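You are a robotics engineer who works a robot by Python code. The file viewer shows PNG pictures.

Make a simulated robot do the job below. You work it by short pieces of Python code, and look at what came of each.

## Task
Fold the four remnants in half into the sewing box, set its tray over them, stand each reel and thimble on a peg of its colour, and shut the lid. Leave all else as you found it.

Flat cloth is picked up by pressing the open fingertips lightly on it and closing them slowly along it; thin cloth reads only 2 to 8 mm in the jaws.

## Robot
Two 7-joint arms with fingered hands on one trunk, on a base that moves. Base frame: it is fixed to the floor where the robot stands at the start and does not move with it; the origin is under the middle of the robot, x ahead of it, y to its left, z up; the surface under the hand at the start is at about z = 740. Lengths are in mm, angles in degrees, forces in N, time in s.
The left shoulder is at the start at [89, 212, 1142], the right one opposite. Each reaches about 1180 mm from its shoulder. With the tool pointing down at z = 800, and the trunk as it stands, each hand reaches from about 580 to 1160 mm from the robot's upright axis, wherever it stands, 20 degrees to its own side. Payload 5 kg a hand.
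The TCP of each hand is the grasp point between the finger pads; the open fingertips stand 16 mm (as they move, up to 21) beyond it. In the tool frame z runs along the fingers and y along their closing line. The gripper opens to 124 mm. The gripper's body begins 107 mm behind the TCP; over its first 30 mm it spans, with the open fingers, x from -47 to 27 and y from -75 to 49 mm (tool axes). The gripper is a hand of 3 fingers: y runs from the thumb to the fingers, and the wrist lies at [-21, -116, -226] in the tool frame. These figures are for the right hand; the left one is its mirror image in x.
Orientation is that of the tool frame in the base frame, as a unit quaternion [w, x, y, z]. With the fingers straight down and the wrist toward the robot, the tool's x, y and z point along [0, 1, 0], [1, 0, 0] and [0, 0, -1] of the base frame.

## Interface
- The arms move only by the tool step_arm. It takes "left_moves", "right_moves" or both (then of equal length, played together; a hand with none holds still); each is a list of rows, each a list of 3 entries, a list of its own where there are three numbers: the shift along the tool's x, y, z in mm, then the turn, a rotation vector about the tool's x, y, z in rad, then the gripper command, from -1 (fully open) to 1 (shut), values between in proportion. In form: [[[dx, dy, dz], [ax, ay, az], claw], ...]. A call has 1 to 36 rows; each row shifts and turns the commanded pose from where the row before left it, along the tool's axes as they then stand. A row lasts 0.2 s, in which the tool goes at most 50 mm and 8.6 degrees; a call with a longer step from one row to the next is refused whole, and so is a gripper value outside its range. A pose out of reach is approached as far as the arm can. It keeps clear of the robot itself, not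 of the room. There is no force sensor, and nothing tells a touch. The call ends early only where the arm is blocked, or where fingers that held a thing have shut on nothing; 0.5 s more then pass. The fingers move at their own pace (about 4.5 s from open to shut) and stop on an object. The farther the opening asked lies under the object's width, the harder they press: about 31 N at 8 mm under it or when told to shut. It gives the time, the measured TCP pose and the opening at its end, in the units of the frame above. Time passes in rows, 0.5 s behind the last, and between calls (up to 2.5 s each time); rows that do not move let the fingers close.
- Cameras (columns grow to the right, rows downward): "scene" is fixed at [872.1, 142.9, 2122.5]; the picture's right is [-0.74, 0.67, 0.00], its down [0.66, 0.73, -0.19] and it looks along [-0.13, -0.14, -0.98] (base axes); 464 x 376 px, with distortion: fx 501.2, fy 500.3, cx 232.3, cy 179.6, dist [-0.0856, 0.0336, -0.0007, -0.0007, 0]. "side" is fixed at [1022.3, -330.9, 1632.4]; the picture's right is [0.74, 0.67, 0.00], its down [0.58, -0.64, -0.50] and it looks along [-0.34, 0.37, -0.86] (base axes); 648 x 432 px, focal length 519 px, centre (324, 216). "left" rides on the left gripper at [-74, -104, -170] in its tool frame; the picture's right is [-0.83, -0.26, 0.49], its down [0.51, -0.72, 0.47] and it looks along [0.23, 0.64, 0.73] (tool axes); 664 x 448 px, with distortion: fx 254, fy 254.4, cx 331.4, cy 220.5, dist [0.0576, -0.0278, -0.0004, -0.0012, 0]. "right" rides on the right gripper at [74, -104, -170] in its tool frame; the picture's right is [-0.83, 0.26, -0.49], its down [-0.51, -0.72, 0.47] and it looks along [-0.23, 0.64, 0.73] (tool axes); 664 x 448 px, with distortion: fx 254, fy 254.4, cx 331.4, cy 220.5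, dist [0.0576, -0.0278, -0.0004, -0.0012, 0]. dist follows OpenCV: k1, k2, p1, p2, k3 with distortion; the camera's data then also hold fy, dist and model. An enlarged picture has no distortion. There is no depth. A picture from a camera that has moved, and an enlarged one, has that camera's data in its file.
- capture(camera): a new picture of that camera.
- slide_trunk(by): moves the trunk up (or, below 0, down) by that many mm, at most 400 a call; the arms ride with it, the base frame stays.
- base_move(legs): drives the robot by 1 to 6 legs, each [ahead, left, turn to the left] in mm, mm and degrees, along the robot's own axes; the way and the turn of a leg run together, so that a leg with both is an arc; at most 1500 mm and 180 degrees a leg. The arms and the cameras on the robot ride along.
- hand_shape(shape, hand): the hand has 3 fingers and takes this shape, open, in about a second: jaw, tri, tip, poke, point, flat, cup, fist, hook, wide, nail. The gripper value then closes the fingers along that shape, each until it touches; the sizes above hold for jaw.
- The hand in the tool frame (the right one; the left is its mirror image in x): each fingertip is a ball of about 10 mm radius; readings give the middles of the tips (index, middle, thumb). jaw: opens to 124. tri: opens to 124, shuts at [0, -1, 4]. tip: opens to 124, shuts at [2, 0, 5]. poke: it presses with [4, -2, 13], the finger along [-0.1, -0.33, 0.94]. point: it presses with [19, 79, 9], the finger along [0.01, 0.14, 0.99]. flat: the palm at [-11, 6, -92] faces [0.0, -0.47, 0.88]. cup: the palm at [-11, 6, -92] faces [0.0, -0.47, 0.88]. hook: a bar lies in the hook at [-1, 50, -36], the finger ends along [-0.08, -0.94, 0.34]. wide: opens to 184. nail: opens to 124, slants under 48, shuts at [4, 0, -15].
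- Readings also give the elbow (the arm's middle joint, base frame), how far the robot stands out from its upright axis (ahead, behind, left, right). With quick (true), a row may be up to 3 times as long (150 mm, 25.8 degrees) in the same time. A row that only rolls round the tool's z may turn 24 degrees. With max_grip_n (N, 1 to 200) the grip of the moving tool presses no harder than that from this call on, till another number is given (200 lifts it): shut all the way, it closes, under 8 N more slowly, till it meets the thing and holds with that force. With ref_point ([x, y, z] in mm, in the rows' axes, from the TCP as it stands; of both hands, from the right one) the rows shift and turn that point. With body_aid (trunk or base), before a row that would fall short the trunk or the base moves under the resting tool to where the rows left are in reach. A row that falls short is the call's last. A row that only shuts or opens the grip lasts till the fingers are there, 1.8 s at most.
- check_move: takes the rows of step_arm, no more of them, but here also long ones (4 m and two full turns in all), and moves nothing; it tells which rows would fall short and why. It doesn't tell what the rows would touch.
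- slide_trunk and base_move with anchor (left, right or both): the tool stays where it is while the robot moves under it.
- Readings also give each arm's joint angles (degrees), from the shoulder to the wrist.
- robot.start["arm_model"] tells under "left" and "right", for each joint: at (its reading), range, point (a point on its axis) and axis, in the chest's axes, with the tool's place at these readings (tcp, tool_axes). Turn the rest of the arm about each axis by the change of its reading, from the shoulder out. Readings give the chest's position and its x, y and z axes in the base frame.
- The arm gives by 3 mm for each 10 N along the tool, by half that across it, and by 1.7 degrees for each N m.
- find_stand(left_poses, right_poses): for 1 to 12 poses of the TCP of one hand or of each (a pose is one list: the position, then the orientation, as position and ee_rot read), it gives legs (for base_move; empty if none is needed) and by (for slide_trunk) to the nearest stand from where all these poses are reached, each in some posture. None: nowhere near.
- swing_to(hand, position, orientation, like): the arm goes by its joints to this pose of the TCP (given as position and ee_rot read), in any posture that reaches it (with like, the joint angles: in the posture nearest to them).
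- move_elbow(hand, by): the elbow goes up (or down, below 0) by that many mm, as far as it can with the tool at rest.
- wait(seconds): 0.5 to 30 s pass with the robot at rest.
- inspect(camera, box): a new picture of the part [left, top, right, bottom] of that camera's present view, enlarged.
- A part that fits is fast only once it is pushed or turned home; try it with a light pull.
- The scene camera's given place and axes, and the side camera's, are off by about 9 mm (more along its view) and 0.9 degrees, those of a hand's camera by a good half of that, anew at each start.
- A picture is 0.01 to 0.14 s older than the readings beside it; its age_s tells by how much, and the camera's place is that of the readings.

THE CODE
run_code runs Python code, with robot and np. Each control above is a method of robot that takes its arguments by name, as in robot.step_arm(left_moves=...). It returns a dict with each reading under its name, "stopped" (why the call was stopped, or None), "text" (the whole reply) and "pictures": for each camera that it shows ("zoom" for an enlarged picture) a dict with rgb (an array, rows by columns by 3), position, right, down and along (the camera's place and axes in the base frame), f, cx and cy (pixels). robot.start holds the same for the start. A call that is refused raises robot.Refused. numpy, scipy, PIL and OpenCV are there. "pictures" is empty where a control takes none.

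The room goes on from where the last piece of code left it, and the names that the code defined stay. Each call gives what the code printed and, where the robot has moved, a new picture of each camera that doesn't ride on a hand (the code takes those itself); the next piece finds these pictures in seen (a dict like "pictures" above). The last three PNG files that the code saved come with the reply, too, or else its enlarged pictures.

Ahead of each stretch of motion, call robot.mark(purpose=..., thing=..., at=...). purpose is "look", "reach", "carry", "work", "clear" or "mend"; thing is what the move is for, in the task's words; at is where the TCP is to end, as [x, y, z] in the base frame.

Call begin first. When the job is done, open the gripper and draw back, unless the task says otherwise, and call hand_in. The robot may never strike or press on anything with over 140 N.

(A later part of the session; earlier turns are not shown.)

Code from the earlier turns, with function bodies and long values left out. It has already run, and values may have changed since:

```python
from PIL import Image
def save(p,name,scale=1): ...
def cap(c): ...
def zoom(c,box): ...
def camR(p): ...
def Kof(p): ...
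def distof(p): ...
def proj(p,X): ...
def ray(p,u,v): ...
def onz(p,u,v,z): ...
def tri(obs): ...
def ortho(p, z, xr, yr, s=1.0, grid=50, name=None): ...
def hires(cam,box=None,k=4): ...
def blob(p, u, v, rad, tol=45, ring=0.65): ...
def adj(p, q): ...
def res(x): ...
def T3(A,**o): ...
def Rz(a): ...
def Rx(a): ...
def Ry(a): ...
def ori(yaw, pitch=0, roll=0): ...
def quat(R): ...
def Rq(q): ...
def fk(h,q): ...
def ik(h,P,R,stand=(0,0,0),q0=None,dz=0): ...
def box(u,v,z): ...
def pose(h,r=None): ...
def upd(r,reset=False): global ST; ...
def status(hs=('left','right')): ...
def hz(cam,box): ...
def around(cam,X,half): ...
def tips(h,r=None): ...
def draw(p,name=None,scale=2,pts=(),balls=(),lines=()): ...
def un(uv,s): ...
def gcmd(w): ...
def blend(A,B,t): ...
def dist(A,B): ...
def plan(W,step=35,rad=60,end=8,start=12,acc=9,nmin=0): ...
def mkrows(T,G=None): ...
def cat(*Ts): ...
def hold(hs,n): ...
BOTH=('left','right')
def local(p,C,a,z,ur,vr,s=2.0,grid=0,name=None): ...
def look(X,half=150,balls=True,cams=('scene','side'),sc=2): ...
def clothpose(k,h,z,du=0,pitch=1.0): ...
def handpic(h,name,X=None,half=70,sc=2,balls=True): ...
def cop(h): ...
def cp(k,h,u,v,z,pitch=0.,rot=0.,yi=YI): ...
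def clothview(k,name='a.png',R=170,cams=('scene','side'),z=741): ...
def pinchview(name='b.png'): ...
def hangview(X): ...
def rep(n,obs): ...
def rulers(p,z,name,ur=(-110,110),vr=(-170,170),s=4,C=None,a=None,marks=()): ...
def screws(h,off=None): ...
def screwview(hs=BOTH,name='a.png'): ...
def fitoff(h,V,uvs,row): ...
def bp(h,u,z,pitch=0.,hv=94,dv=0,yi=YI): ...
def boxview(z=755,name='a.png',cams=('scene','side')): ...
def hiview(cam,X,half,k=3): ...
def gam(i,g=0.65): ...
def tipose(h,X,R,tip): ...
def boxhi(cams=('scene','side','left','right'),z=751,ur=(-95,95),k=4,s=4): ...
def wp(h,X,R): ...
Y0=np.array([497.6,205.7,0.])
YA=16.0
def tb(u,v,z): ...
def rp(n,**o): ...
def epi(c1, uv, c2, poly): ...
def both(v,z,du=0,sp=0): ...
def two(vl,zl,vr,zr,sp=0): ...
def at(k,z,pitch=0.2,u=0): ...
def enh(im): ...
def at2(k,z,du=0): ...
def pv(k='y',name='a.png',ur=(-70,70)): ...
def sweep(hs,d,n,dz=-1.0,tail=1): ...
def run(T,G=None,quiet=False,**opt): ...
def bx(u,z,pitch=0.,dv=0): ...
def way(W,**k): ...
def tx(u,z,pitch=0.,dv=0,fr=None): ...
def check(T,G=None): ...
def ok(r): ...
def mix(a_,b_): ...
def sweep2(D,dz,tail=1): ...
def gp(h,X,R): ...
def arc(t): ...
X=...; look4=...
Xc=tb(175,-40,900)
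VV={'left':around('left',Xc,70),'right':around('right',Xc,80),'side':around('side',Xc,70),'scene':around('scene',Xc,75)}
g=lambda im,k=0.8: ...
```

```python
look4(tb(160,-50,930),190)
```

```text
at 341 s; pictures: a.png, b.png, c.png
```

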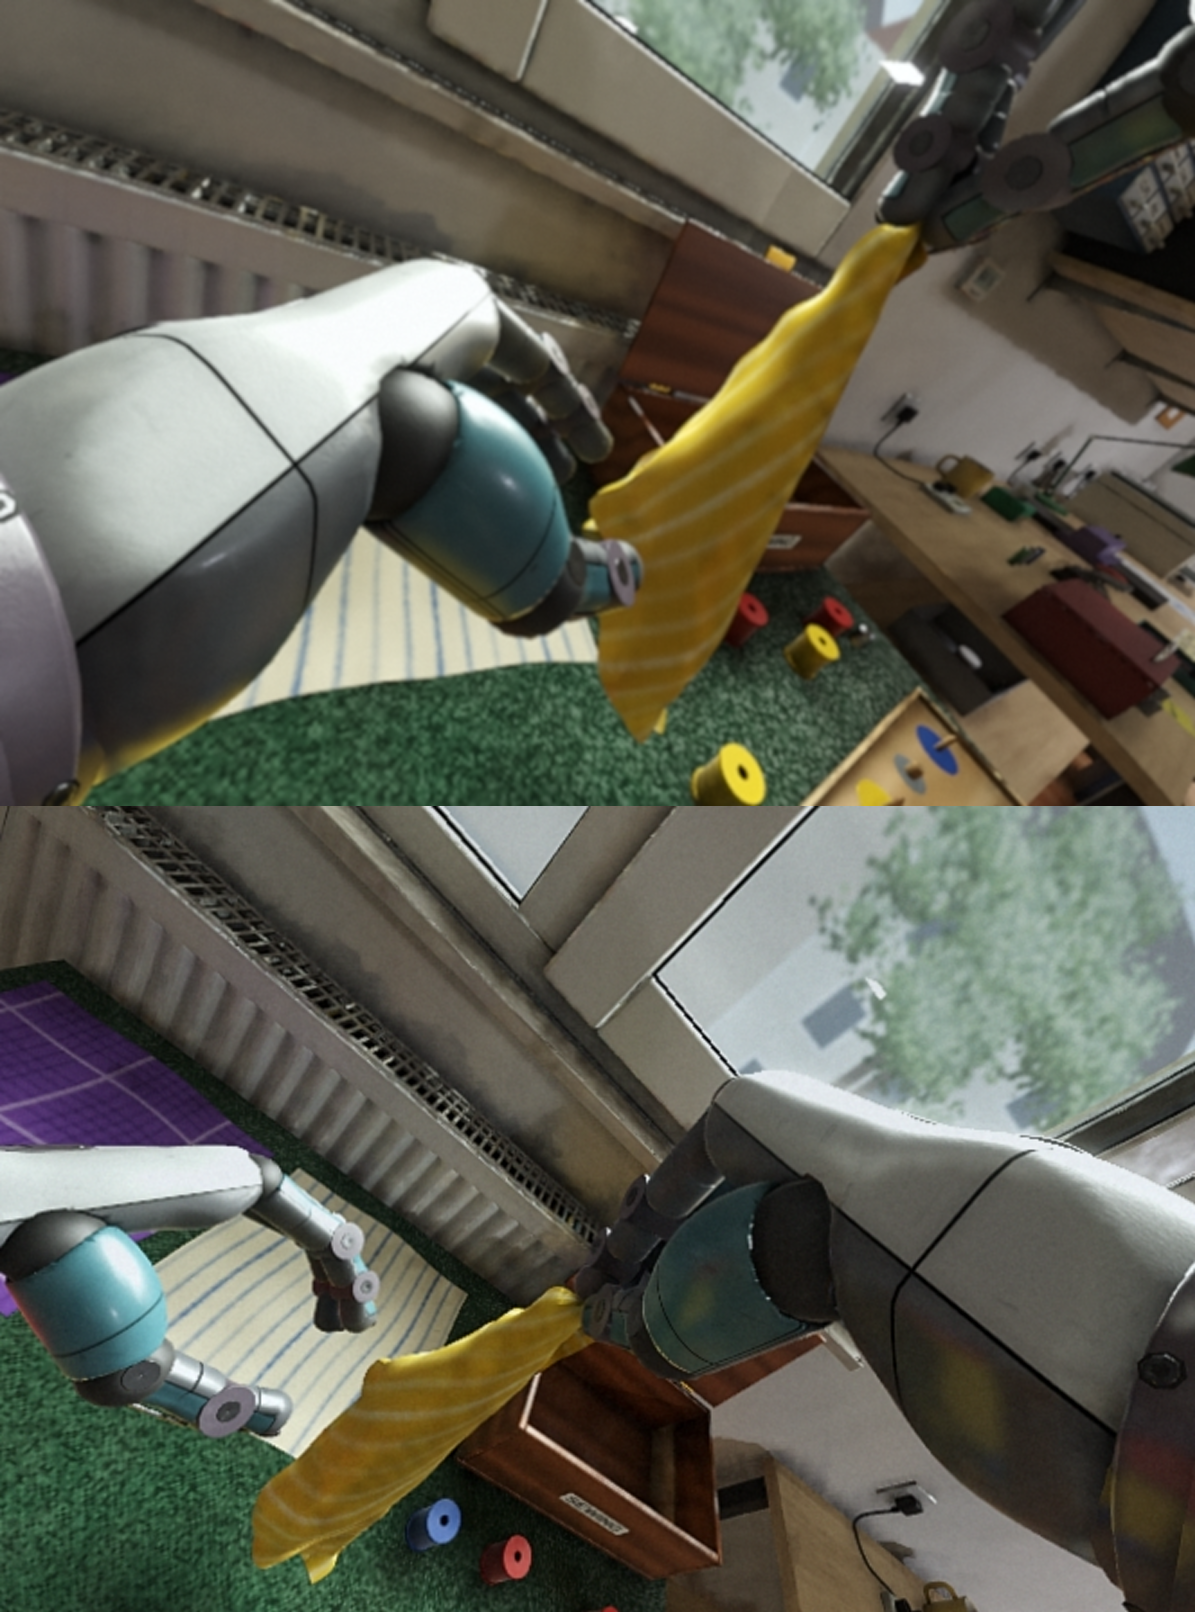

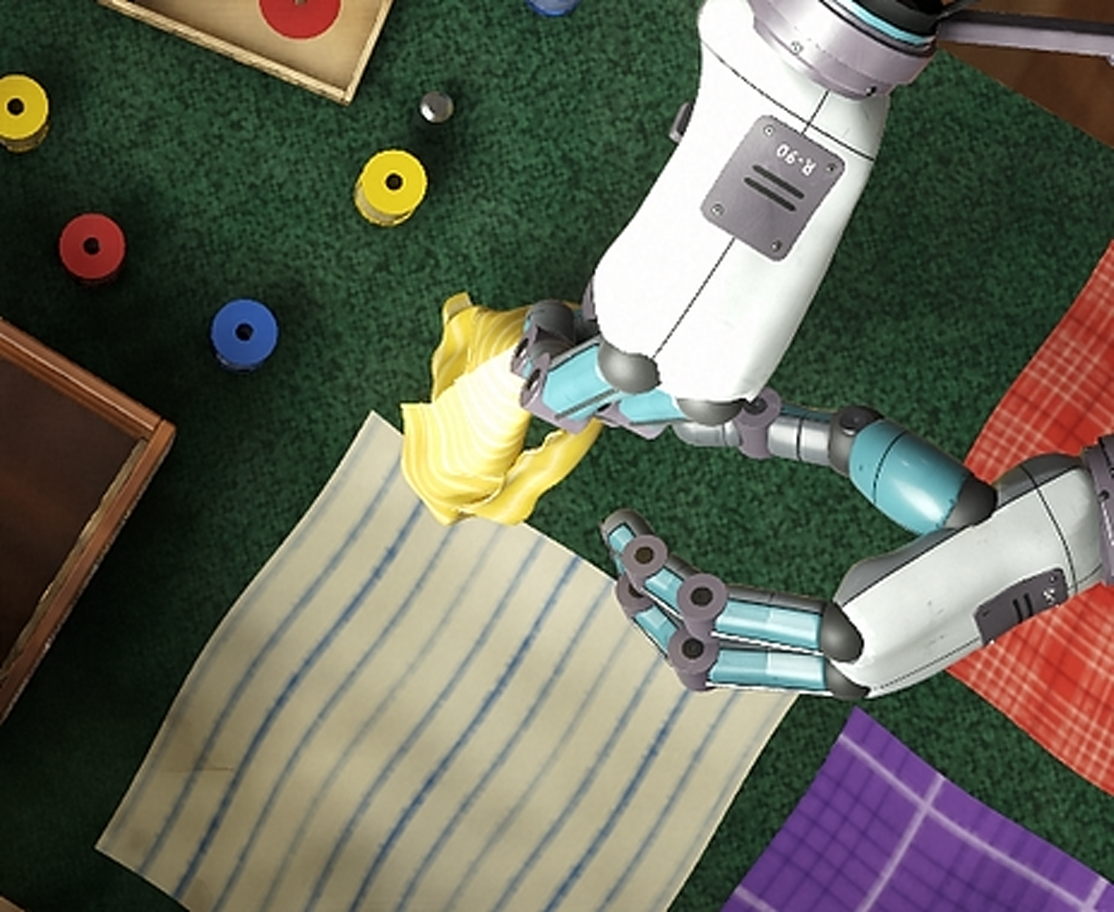

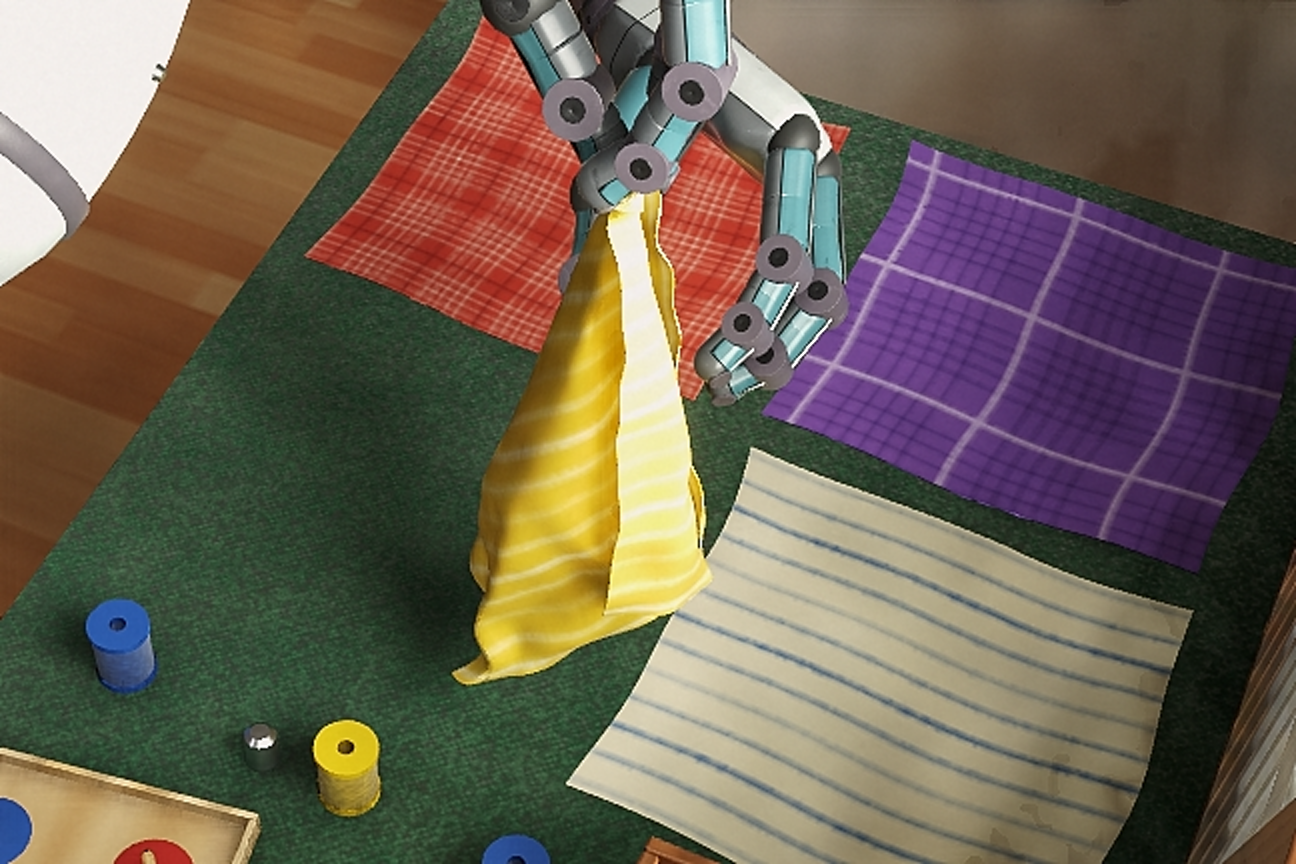

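```python
X=tb(175,-45,905)
VV={'scene':around('scene',X,75),'side':around('side',X,85),'left':around('left',X,70),'right':around('right',X,70)}
Image.fromarray(np.vstack([draw(VV[h],None,1.8) for h in BOTH])).save('a.png'); _=draw(VV['scene'],'b.png',2.4); _=draw(VV['side'],'c.png',2)
```

```text
at 341 s; pictures: a.png, b.png, c.png
```

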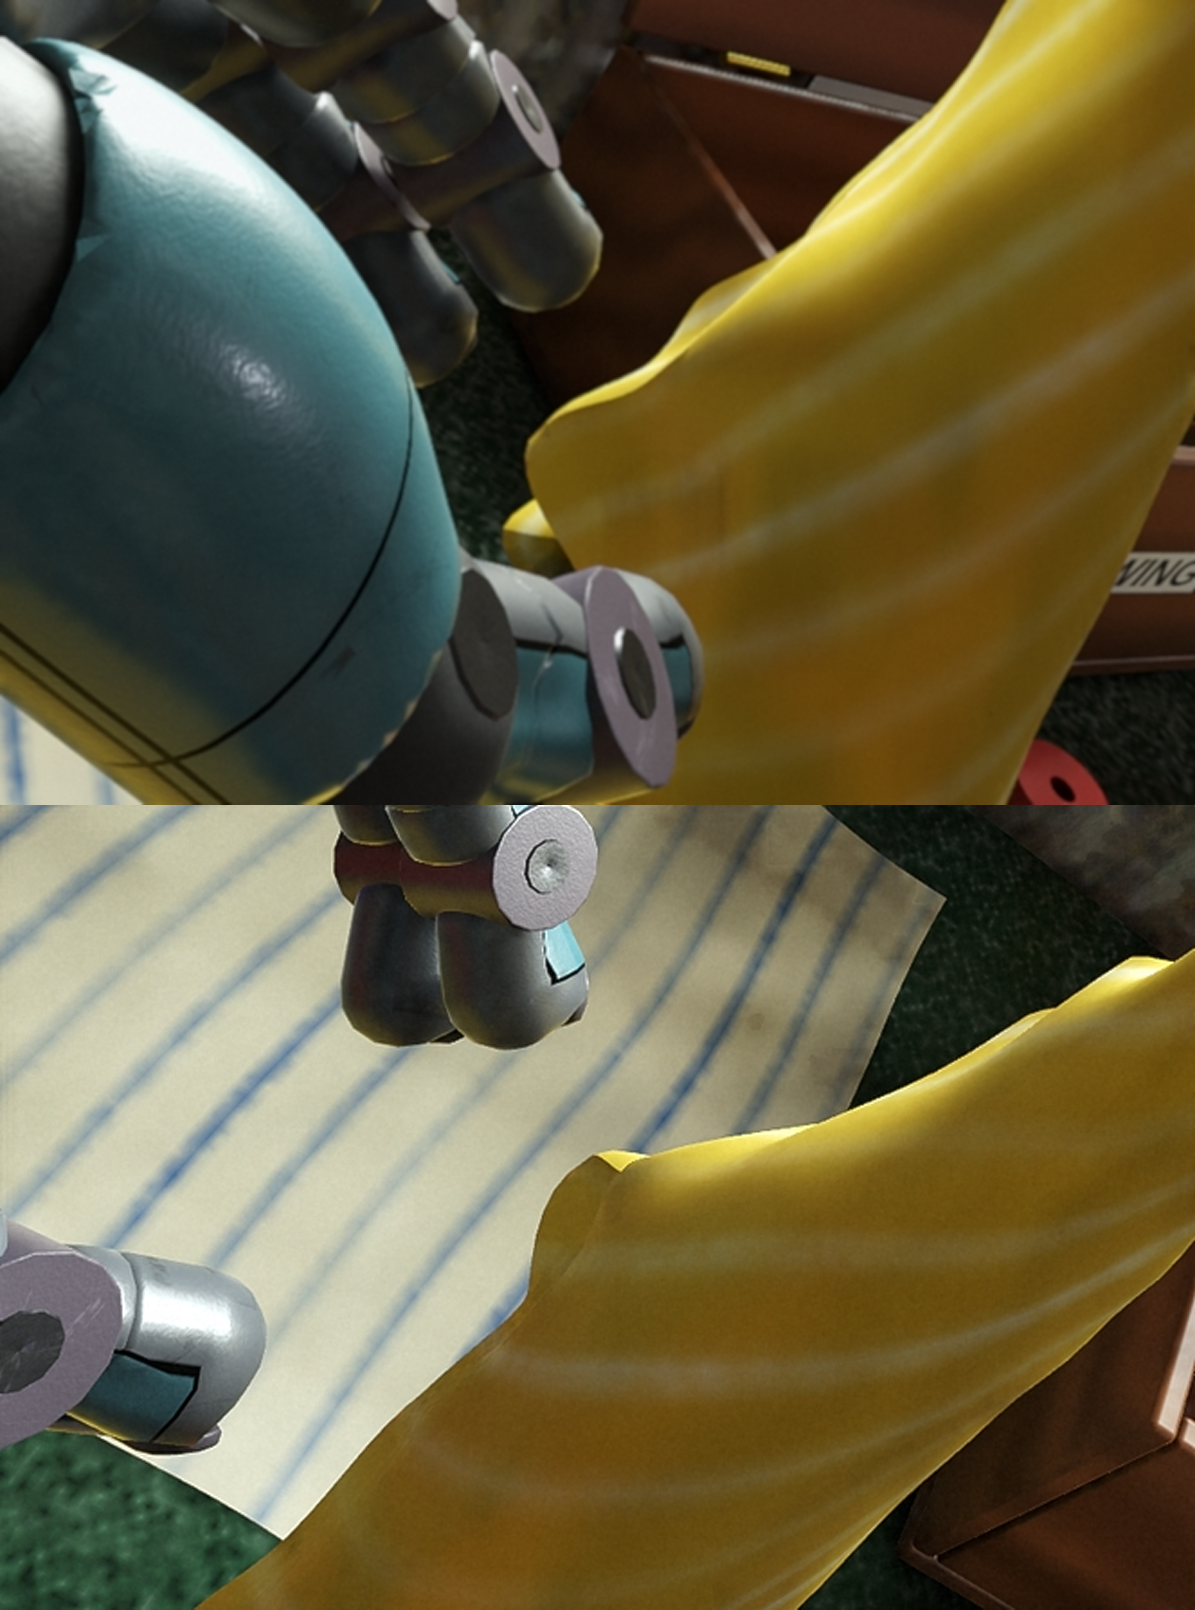

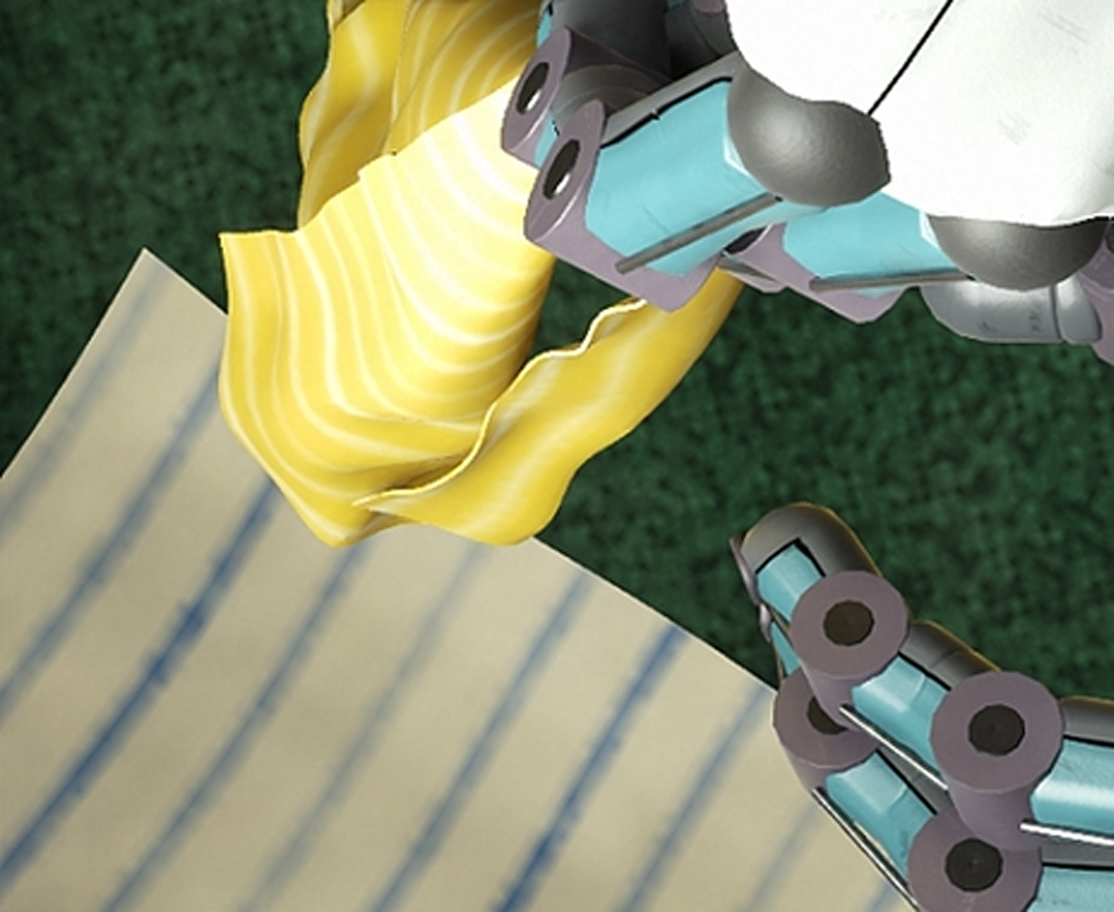

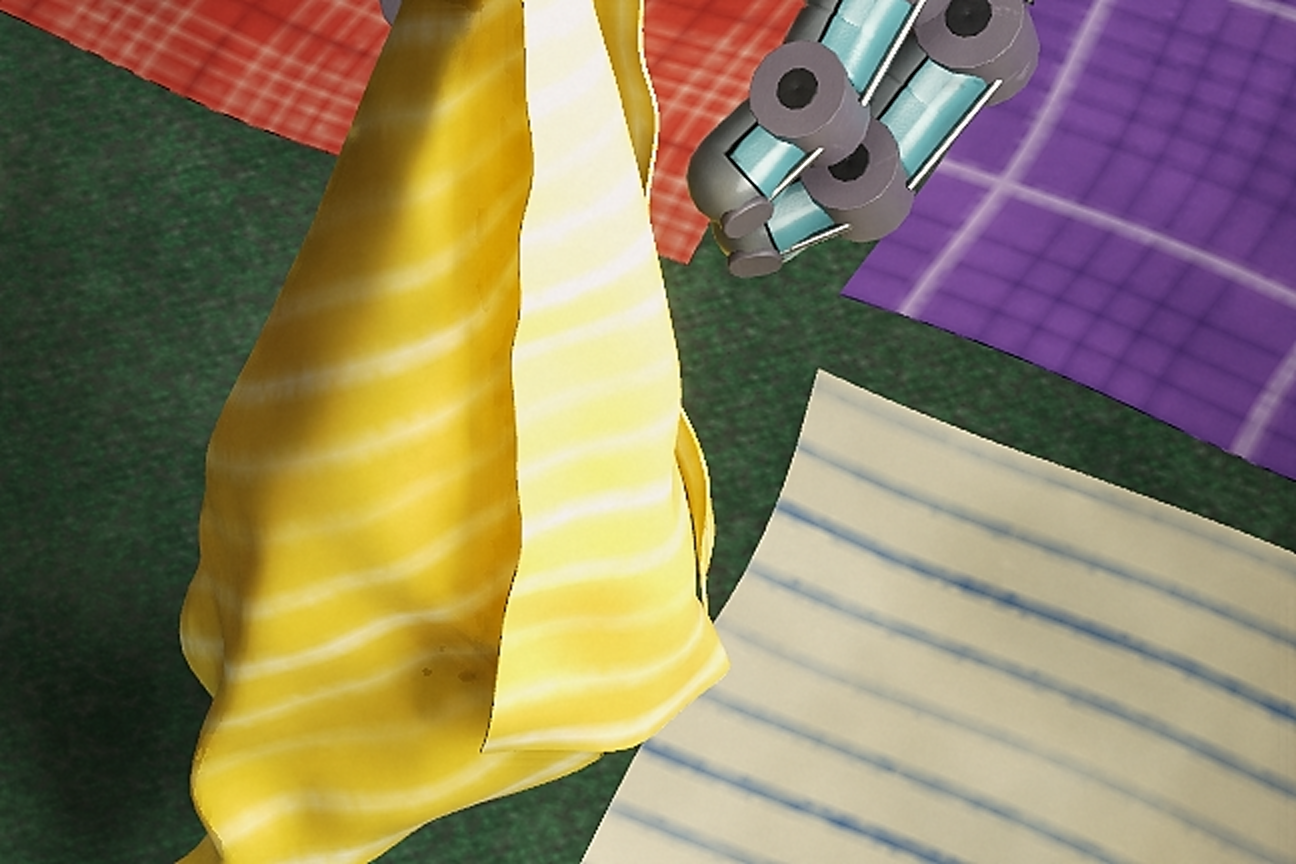

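```python
A=rp('near right',scene=un((222,235),2.4),side=un((484,750),2))
B=rp('foldtip',scene=un((340,546),2.4),side=un((729,665),2),left=un((505,530),1.8))
C_=rp('crest end',scene=un((530,538),2.4),left=un((530,445),1.8),right=un((598,1153-806),1.8))
# hem edge in side
poly=[un(p,2) for p in [(640,0),(642,60),(657,120),(650,200),(655,300),(680,410),(700,470),(712,530),(706,590),(706,620)]]
poly2=[un(p,2) for p in [(640,0),(642,60),(657,120),(650,200),(655,300),(678,440),(690,500),(700,560),(700,600),(690,660)]]
for uv in [(355,503),(415,493),(470,455),(490,410),(530,365),(585,340),(600,312),(640,302)]:
    print(uv); epi('scene',un(uv,2.4),'side',poly); epi('scene',un(uv,2.4),'side',poly2)
print(Rz(YA).T@(np.array(tips('left'))-Y0).T)
```

```text
near right [ 170.09 -112.07  879.15] [0.13 0.13]
foldtip [199.07 -60.27 853.87] [5.77 7.26 5.98]
crest end [187.59 -42.53 888.73] [1.23 4.95 4.93]
(355, 503)
[198.35 -69.62 889.34] [0. 0.]
[196.4  -68.31 872.63] [0.1 0.1]
(415, 493)
[193.95 -63.73 911.28] [0.02 0.02]
[192.58 -62.72 899.51] [0.01 0.01]
(470, 455)
[185.85 -60.81 929.37] [0.02 0.02]
[185.01 -60.2  922.58] [0.01 0.01]
(490, 410)
[180.65 -63.74 951.2 ] [0. 0.]
[180.36 -63.53 948.89] [0.02 0.02]
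(530, 365)
[174.9  -64.54 979.6 ] [0.02 0.02]
[174.9  -64.54 979.6 ] [0.02 0.02]
(585, 340)
[ 171.1   -61.9  1008.42] [0. 0.]
[ 171.1   -61.9  1008.42] [0. 0.]
(600, 312)
[ 168.01  -63.31 1020.67] [0.01 0.01]
[ 168.01  -63.31 1020.67] [0.01 0.01]
(640, 302)
[ 165.02  -59.82 1030.14] [0.15 0.15]
[ 165.02  -59.82 1030.14] [0.15 0.15]
[[172.74 176.21 113.51]
 [ -8.76   1.49  -4.47]
 [942.84 922.31 925.07]]
at 341 s; pictures: none, as the robot has not moved
```

```python
polyR=[un((u,v-806),1.8) for u,v in [(598,1153),(630,1160),(700,1142),(780,1130),(850,1110),(920,1080),(1000,1035),(1060,1005),(1140,960)]]
for uv in [(530,445),(560,412),(620,385),(680,350),(750,285),(810,225),(870,165),(940,95)]:
    print(uv,end=' '); epi('left',un(uv,1.8),'right',polyR)
# bottom edge of the left panel
polyL=[un(p,1.8) for p in [(530,445),(527,470),(545,520),(575,565),(640,700),(680,805)]]
for uv in [(545,525),(560,500),(578,468),(640,422),(700,355),(738,295)]:
    print('edge',uv,end=' '); epi('scene',un(uv,2.4),'left',polyL)
for yaw in (0,-15,-25,-35):
  for roll in (-62,-75):
    R=ori(YA+yaw,10,roll); print(yaw,roll,R[:,2]@Rz(YA),end=' '); check(plan({'left':[wp('left',tb(178,-52,910),R)]}))
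```

```text
(530, 445) [198.22 -52.6  876.53] [4.46 4.46]
(560, 412) [190.9  -49.09 891.28] [3. 3.]
(620, 385) [178.37 -44.95 911.44] [3.33 3.33]
(680, 350) [167.43 -40.96 930.05] [3.06 3.06]
(750, 285) [156.25 -35.79 951.78] [1.23 1.23]
(810, 225) [150.09 -33.75 967.23] [0.01 0.01]
(870, 165) [152.75 -39.9  977.24] [0.01 0.01]
(940, 95) [156.36 -47.69 988.82] [0.01 0.01]
edge (545, 525) [182.96 -41.2  887.73] [1.4 1.4]
edge (560, 500) [179.04 -40.28 888.67] [0. 0.]
edge (578, 468) [172.42 -40.19 886.15] [0.03 0.03]
edge (640, 422) [160.62 -35.75 890.84] [0.01 0.01]
edge (700, 355) [146.08 -33.34 895.47] [0.07 0.07]
edge (738, 295) [133.86 -33.17 896.07] [0.01 0.01]
0 -62 [ 0.08 -0.88 -0.46] 5 rows: every row is in reach

0 -75 [ 0.04 -0.97 -0.25] 6 rows: every row is in reach

-15 -62 [-0.15 -0.87 -0.46] 6 rows: every row is in reach

-15 -75 [-0.21 -0.94 -0.25] 8 rows: every row is in reach

-25 -62 [-0.3  -0.83 -0.46] 8 rows: every row is in reach

-25 -75 [-0.37 -0.89 -0.25] 9 rows: every row is in reach

-35 -62 [-0.44 -0.77 -0.46] 10 rows: every row is in reach

-35 -75 [-0.52 -0.82 -0.25] 11 rows: every row is in reach
at 341 s; pictures: scene, side
```

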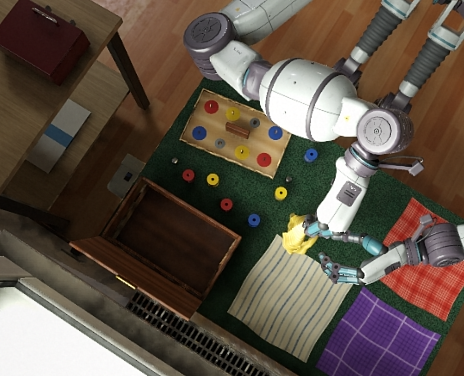

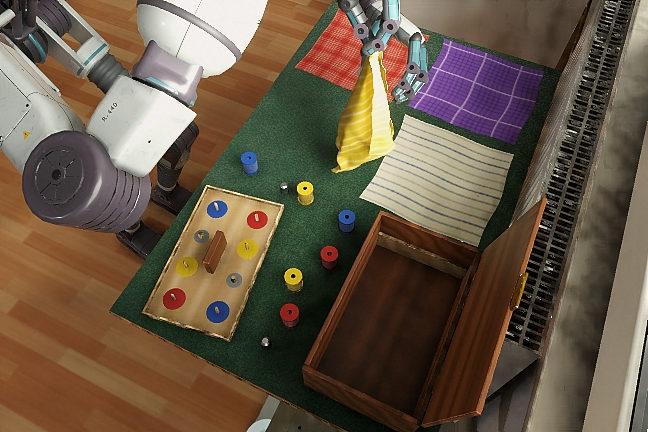

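```python
R=ori(YA-28,10,-66); Xg=tb(178,-51,909)
robot.mark(purpose='mend',thing='yellow remnant',at=list(Xg))
T=plan({'left':[wp('left',Xg-R[:,2]*40,R),wp('left',Xg,R)]},step=18,rad=25,end=4,start=8,acc=5)
r=run(T,{'left':gcmd(44)})
X=tb(175,-50,905)
def look5(X,a=75,b=85,c=70):
    global VV
    VV={'scene':around('scene',X,a),'side':around('side',X,b),'left':around('left',X,c),'right':around('right',X,c)}
    Image.fromarray(np.vstack([draw(VV[h],None,1.8) for h in BOTH])).save('a.png'); _=draw(VV['scene'],'b.png',2.4); _=draw(VV['side'],'c.png',2)
look5(X)
```

```text
t 343.9 stopped None base [-53.1, -36.5, 11.4] chest [16.8, -18.8, 1153.2]
  left [683.  203.8 910.7] meas-cmd [-0.56  0.06 -0.7 ] rot [-0.16  0.16 -0.18] gap 44.7 tips [[-7.5, 32.3, 5.9], [14.8, 32.0, 4.2], [-0.4, -33.0, 3.7]] q [86.0, 51.0, -59.0, 93.0, 136.0, -39.0, -4.0]
at 344 s; pictures: scene, side, a.png, b.png, c.png
```

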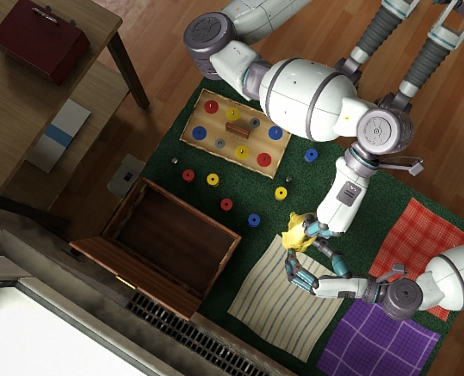

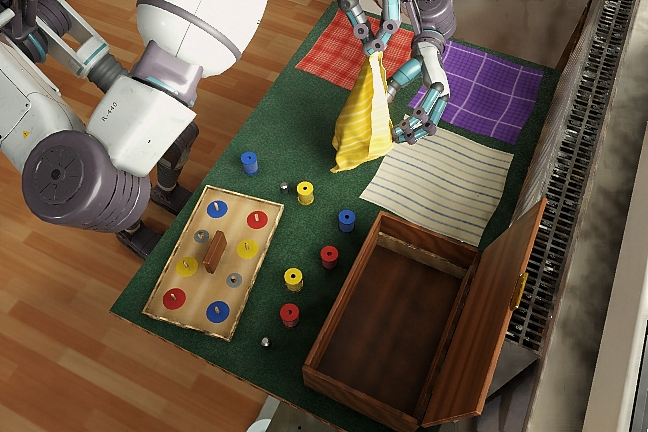

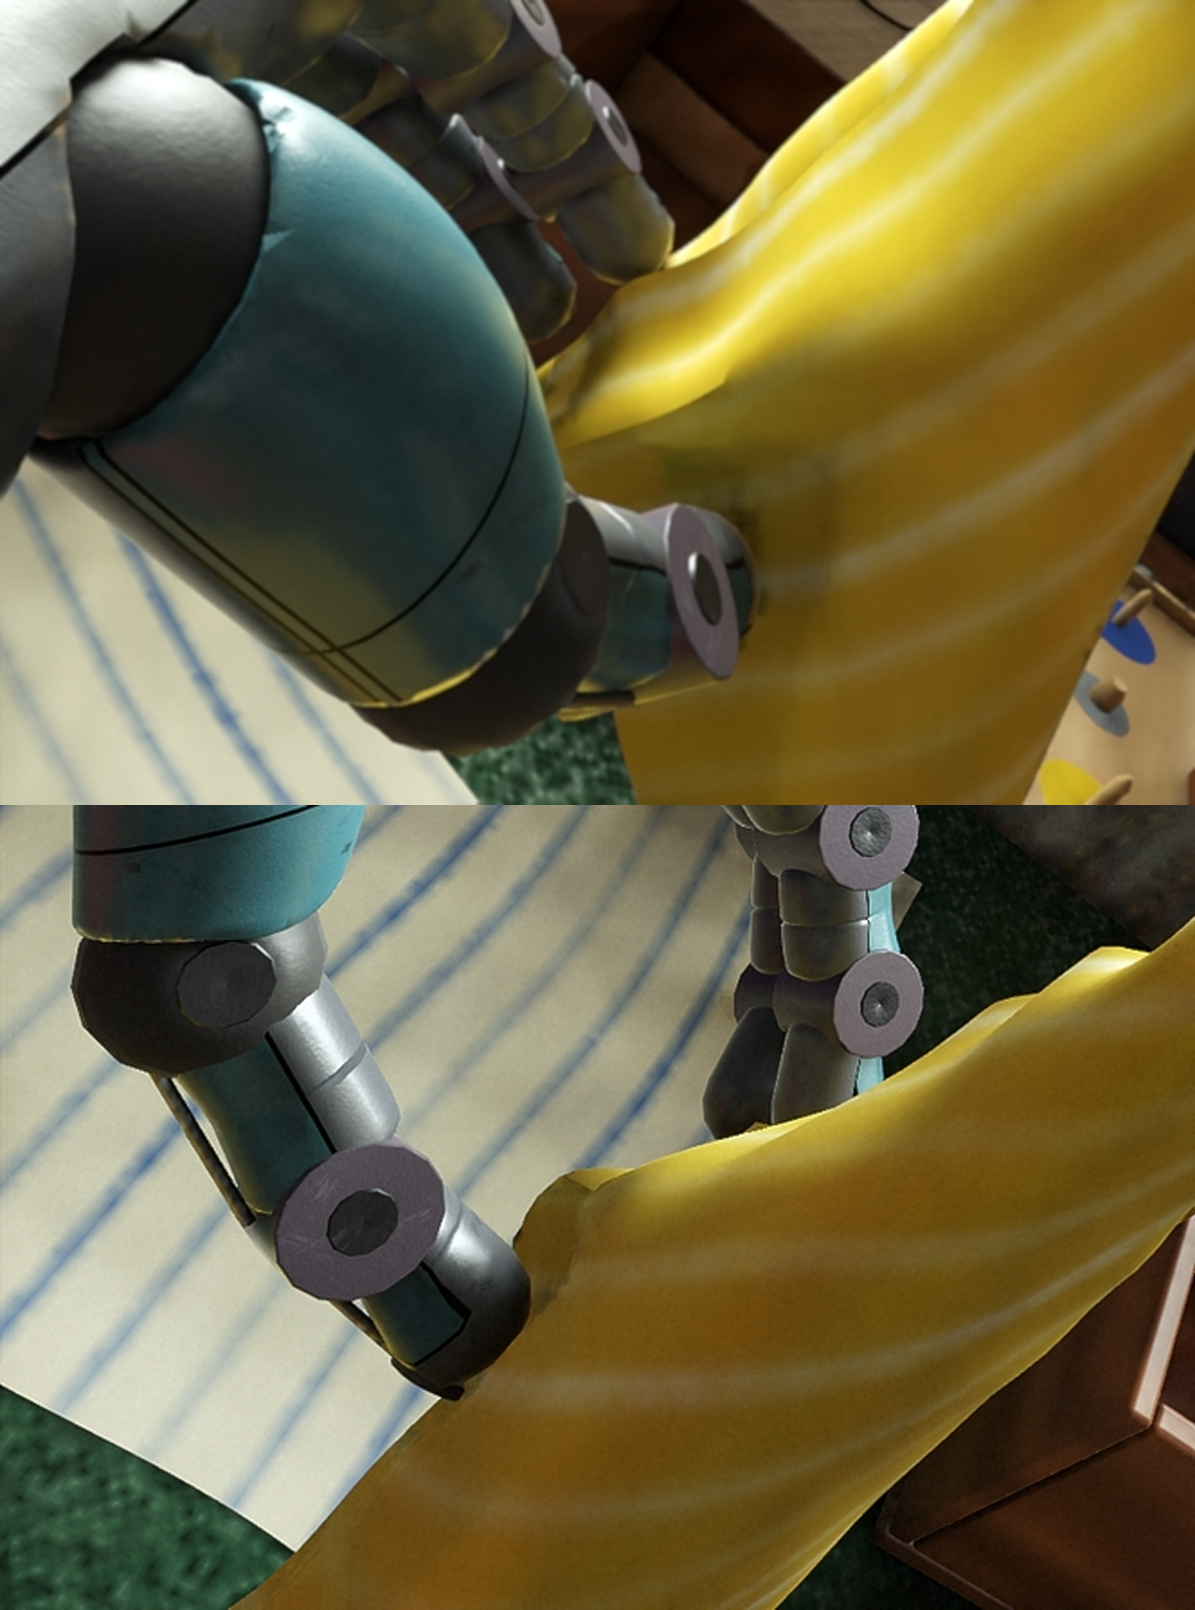

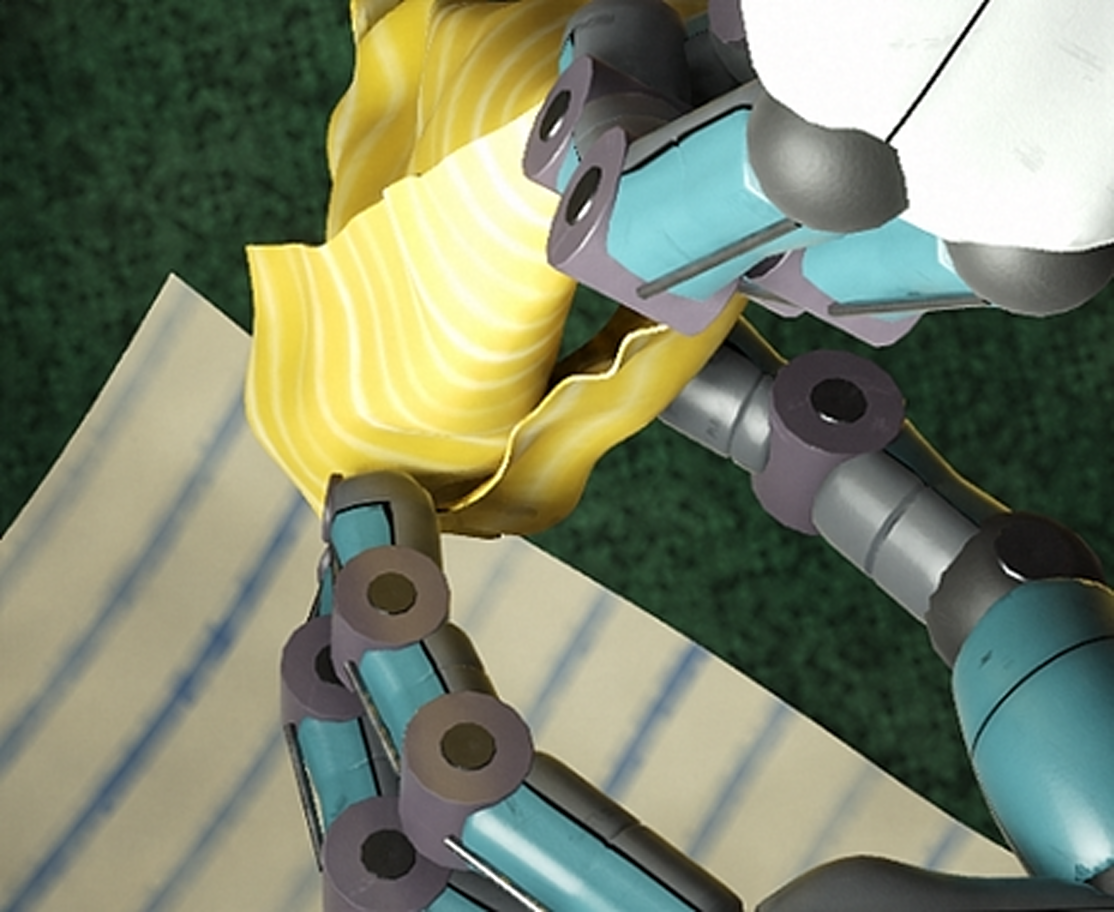

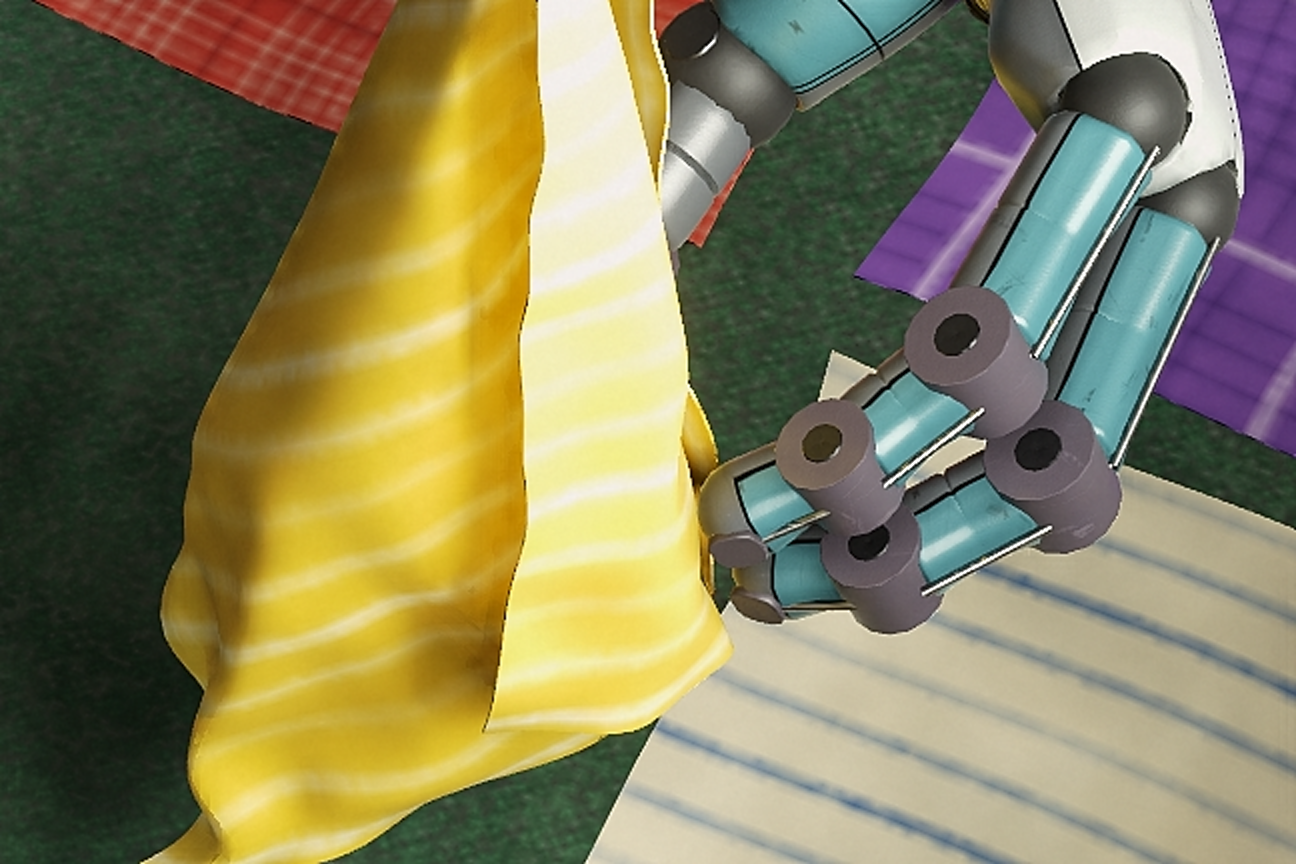

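```python
r=run(hold(['left'],3),{'left':1})
look5(X)
```

```text
t 347.8 stopped None base [-53.1, -36.5, 11.4] chest [16.8, -18.8, 1153.2]
  left [683.1 204.  911. ] meas-cmd [-0.46  0.26 -0.4 ] rot [-0.18  0.12  0.04] gap 0.0 tips [[-11.1, 7.8, 6.1], [15.1, 1.9, 5.2], [-1.9, -7.4, 3.2]] q [87.0, 51.0, -59.0, 93.0, 136.0, -39.0, -4.0]
at 348 s; pictures: scene, side, a.png, b.png, c.png
```

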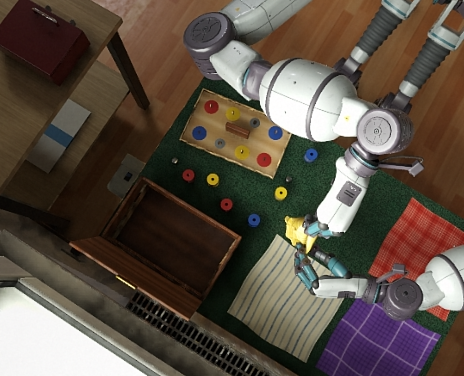

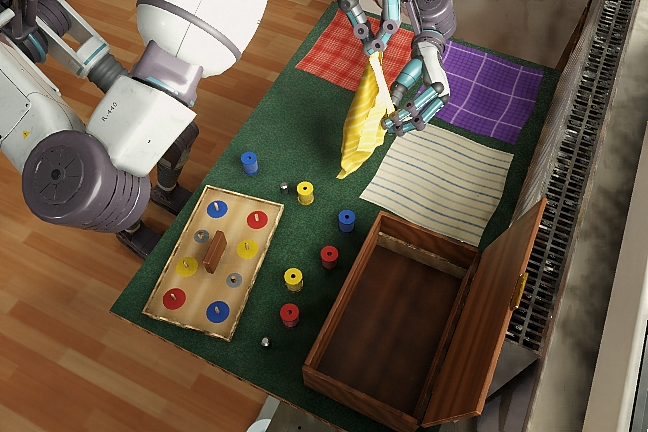

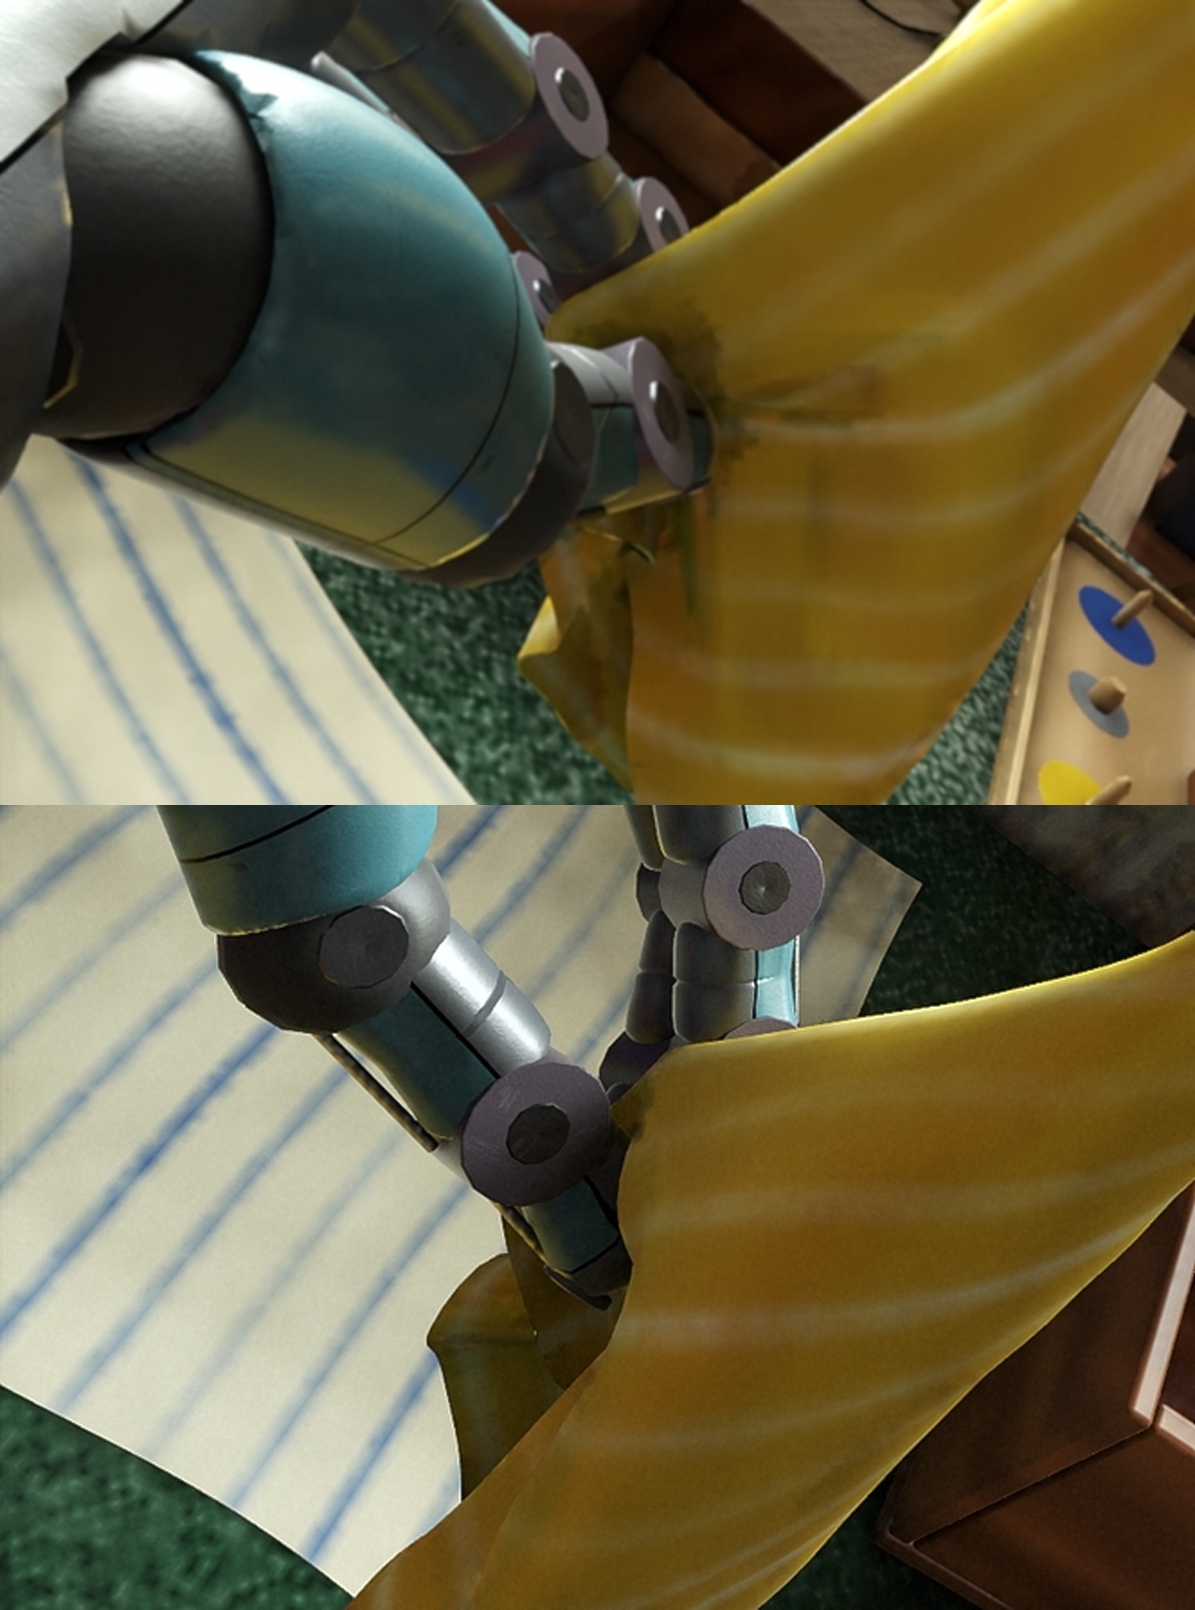

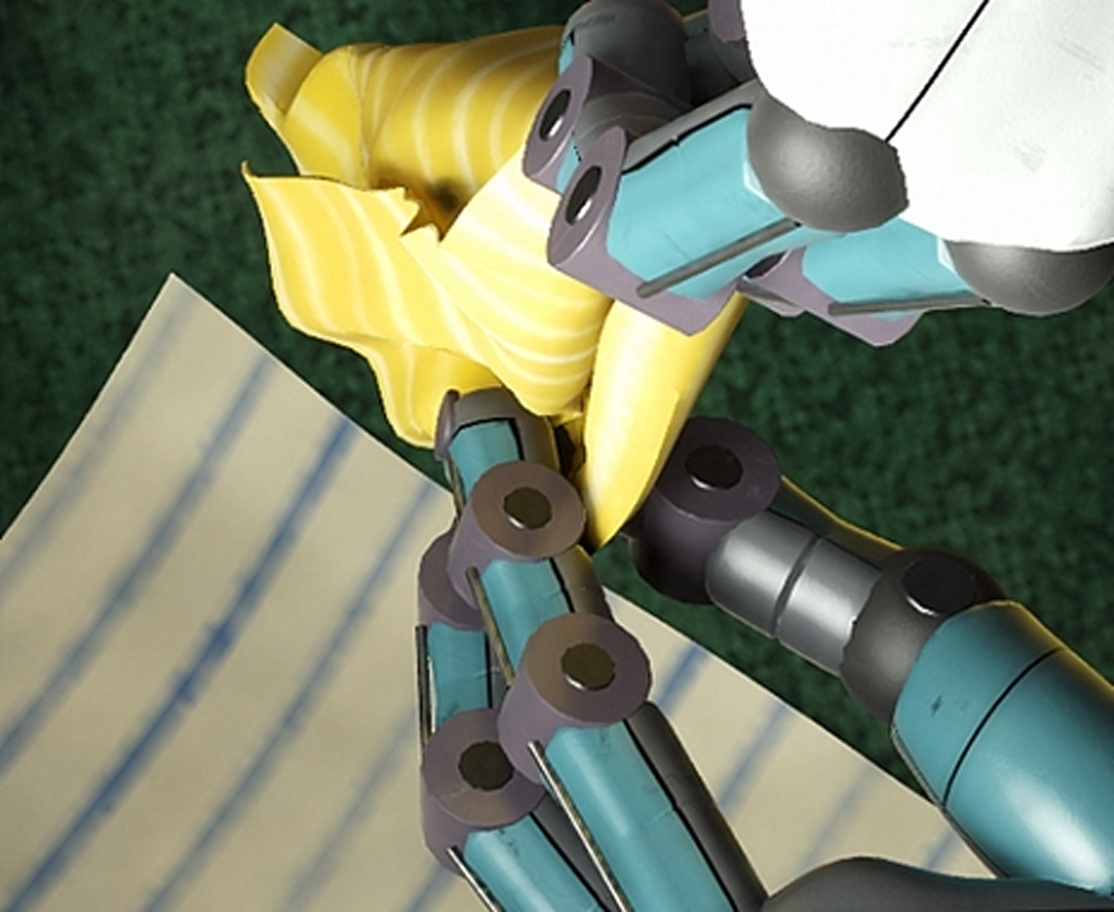

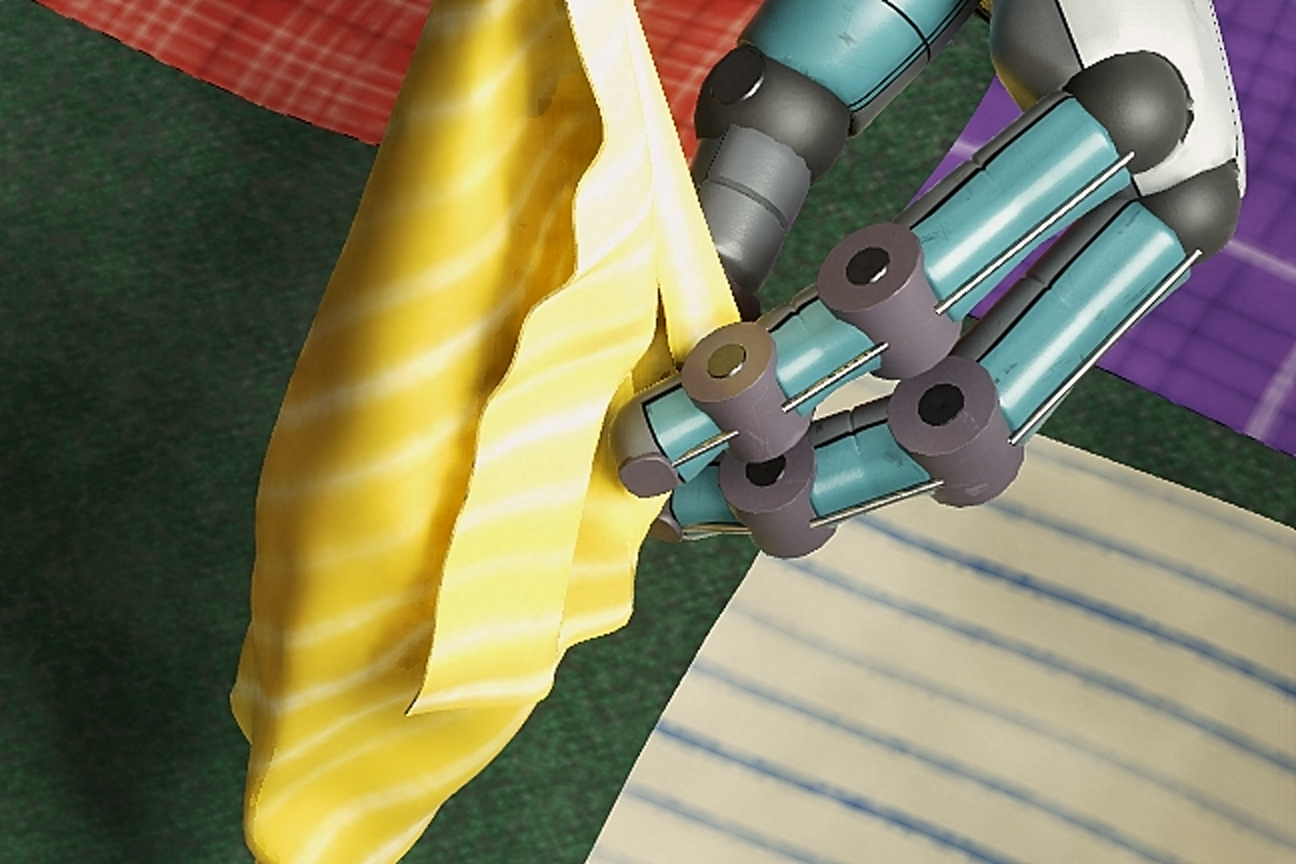

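```python
Xg=tb(155,40,965)
robot.mark(purpose='mend',thing='yellow remnant',at=list(Xg))
T=plan({'left':[wp('left',tb(168,-5,925),ori(YA-20,10,-55)),wp('left',Xg,ori(YA-12,12,-40))]},step=22,rad=40,end=6,start=6,acc=5)
r=run(T,{'left':1})
look4(tb(150,-20,950),190)
```

```text
t 351.1 stopped None base [-53.1, -36.5, 11.4] chest [16.7, -18.7, 1153.1]
  left [635.7 284.9 966.6] meas-cmd [-0.67  0.03 -0.8 ] rot [-0.42  0.32 -0.22] gap 0.0 tips [[-11.1, 7.8, 6.1], [15.1, 1.9, 5.2], [-1.9, -7.4, 3.2]] q [110.0, 70.0, -80.0, 116.0, 80.0, -28.0, 51.0]
at 351 s; pictures: scene, side, a.png, b.png, c.png
```

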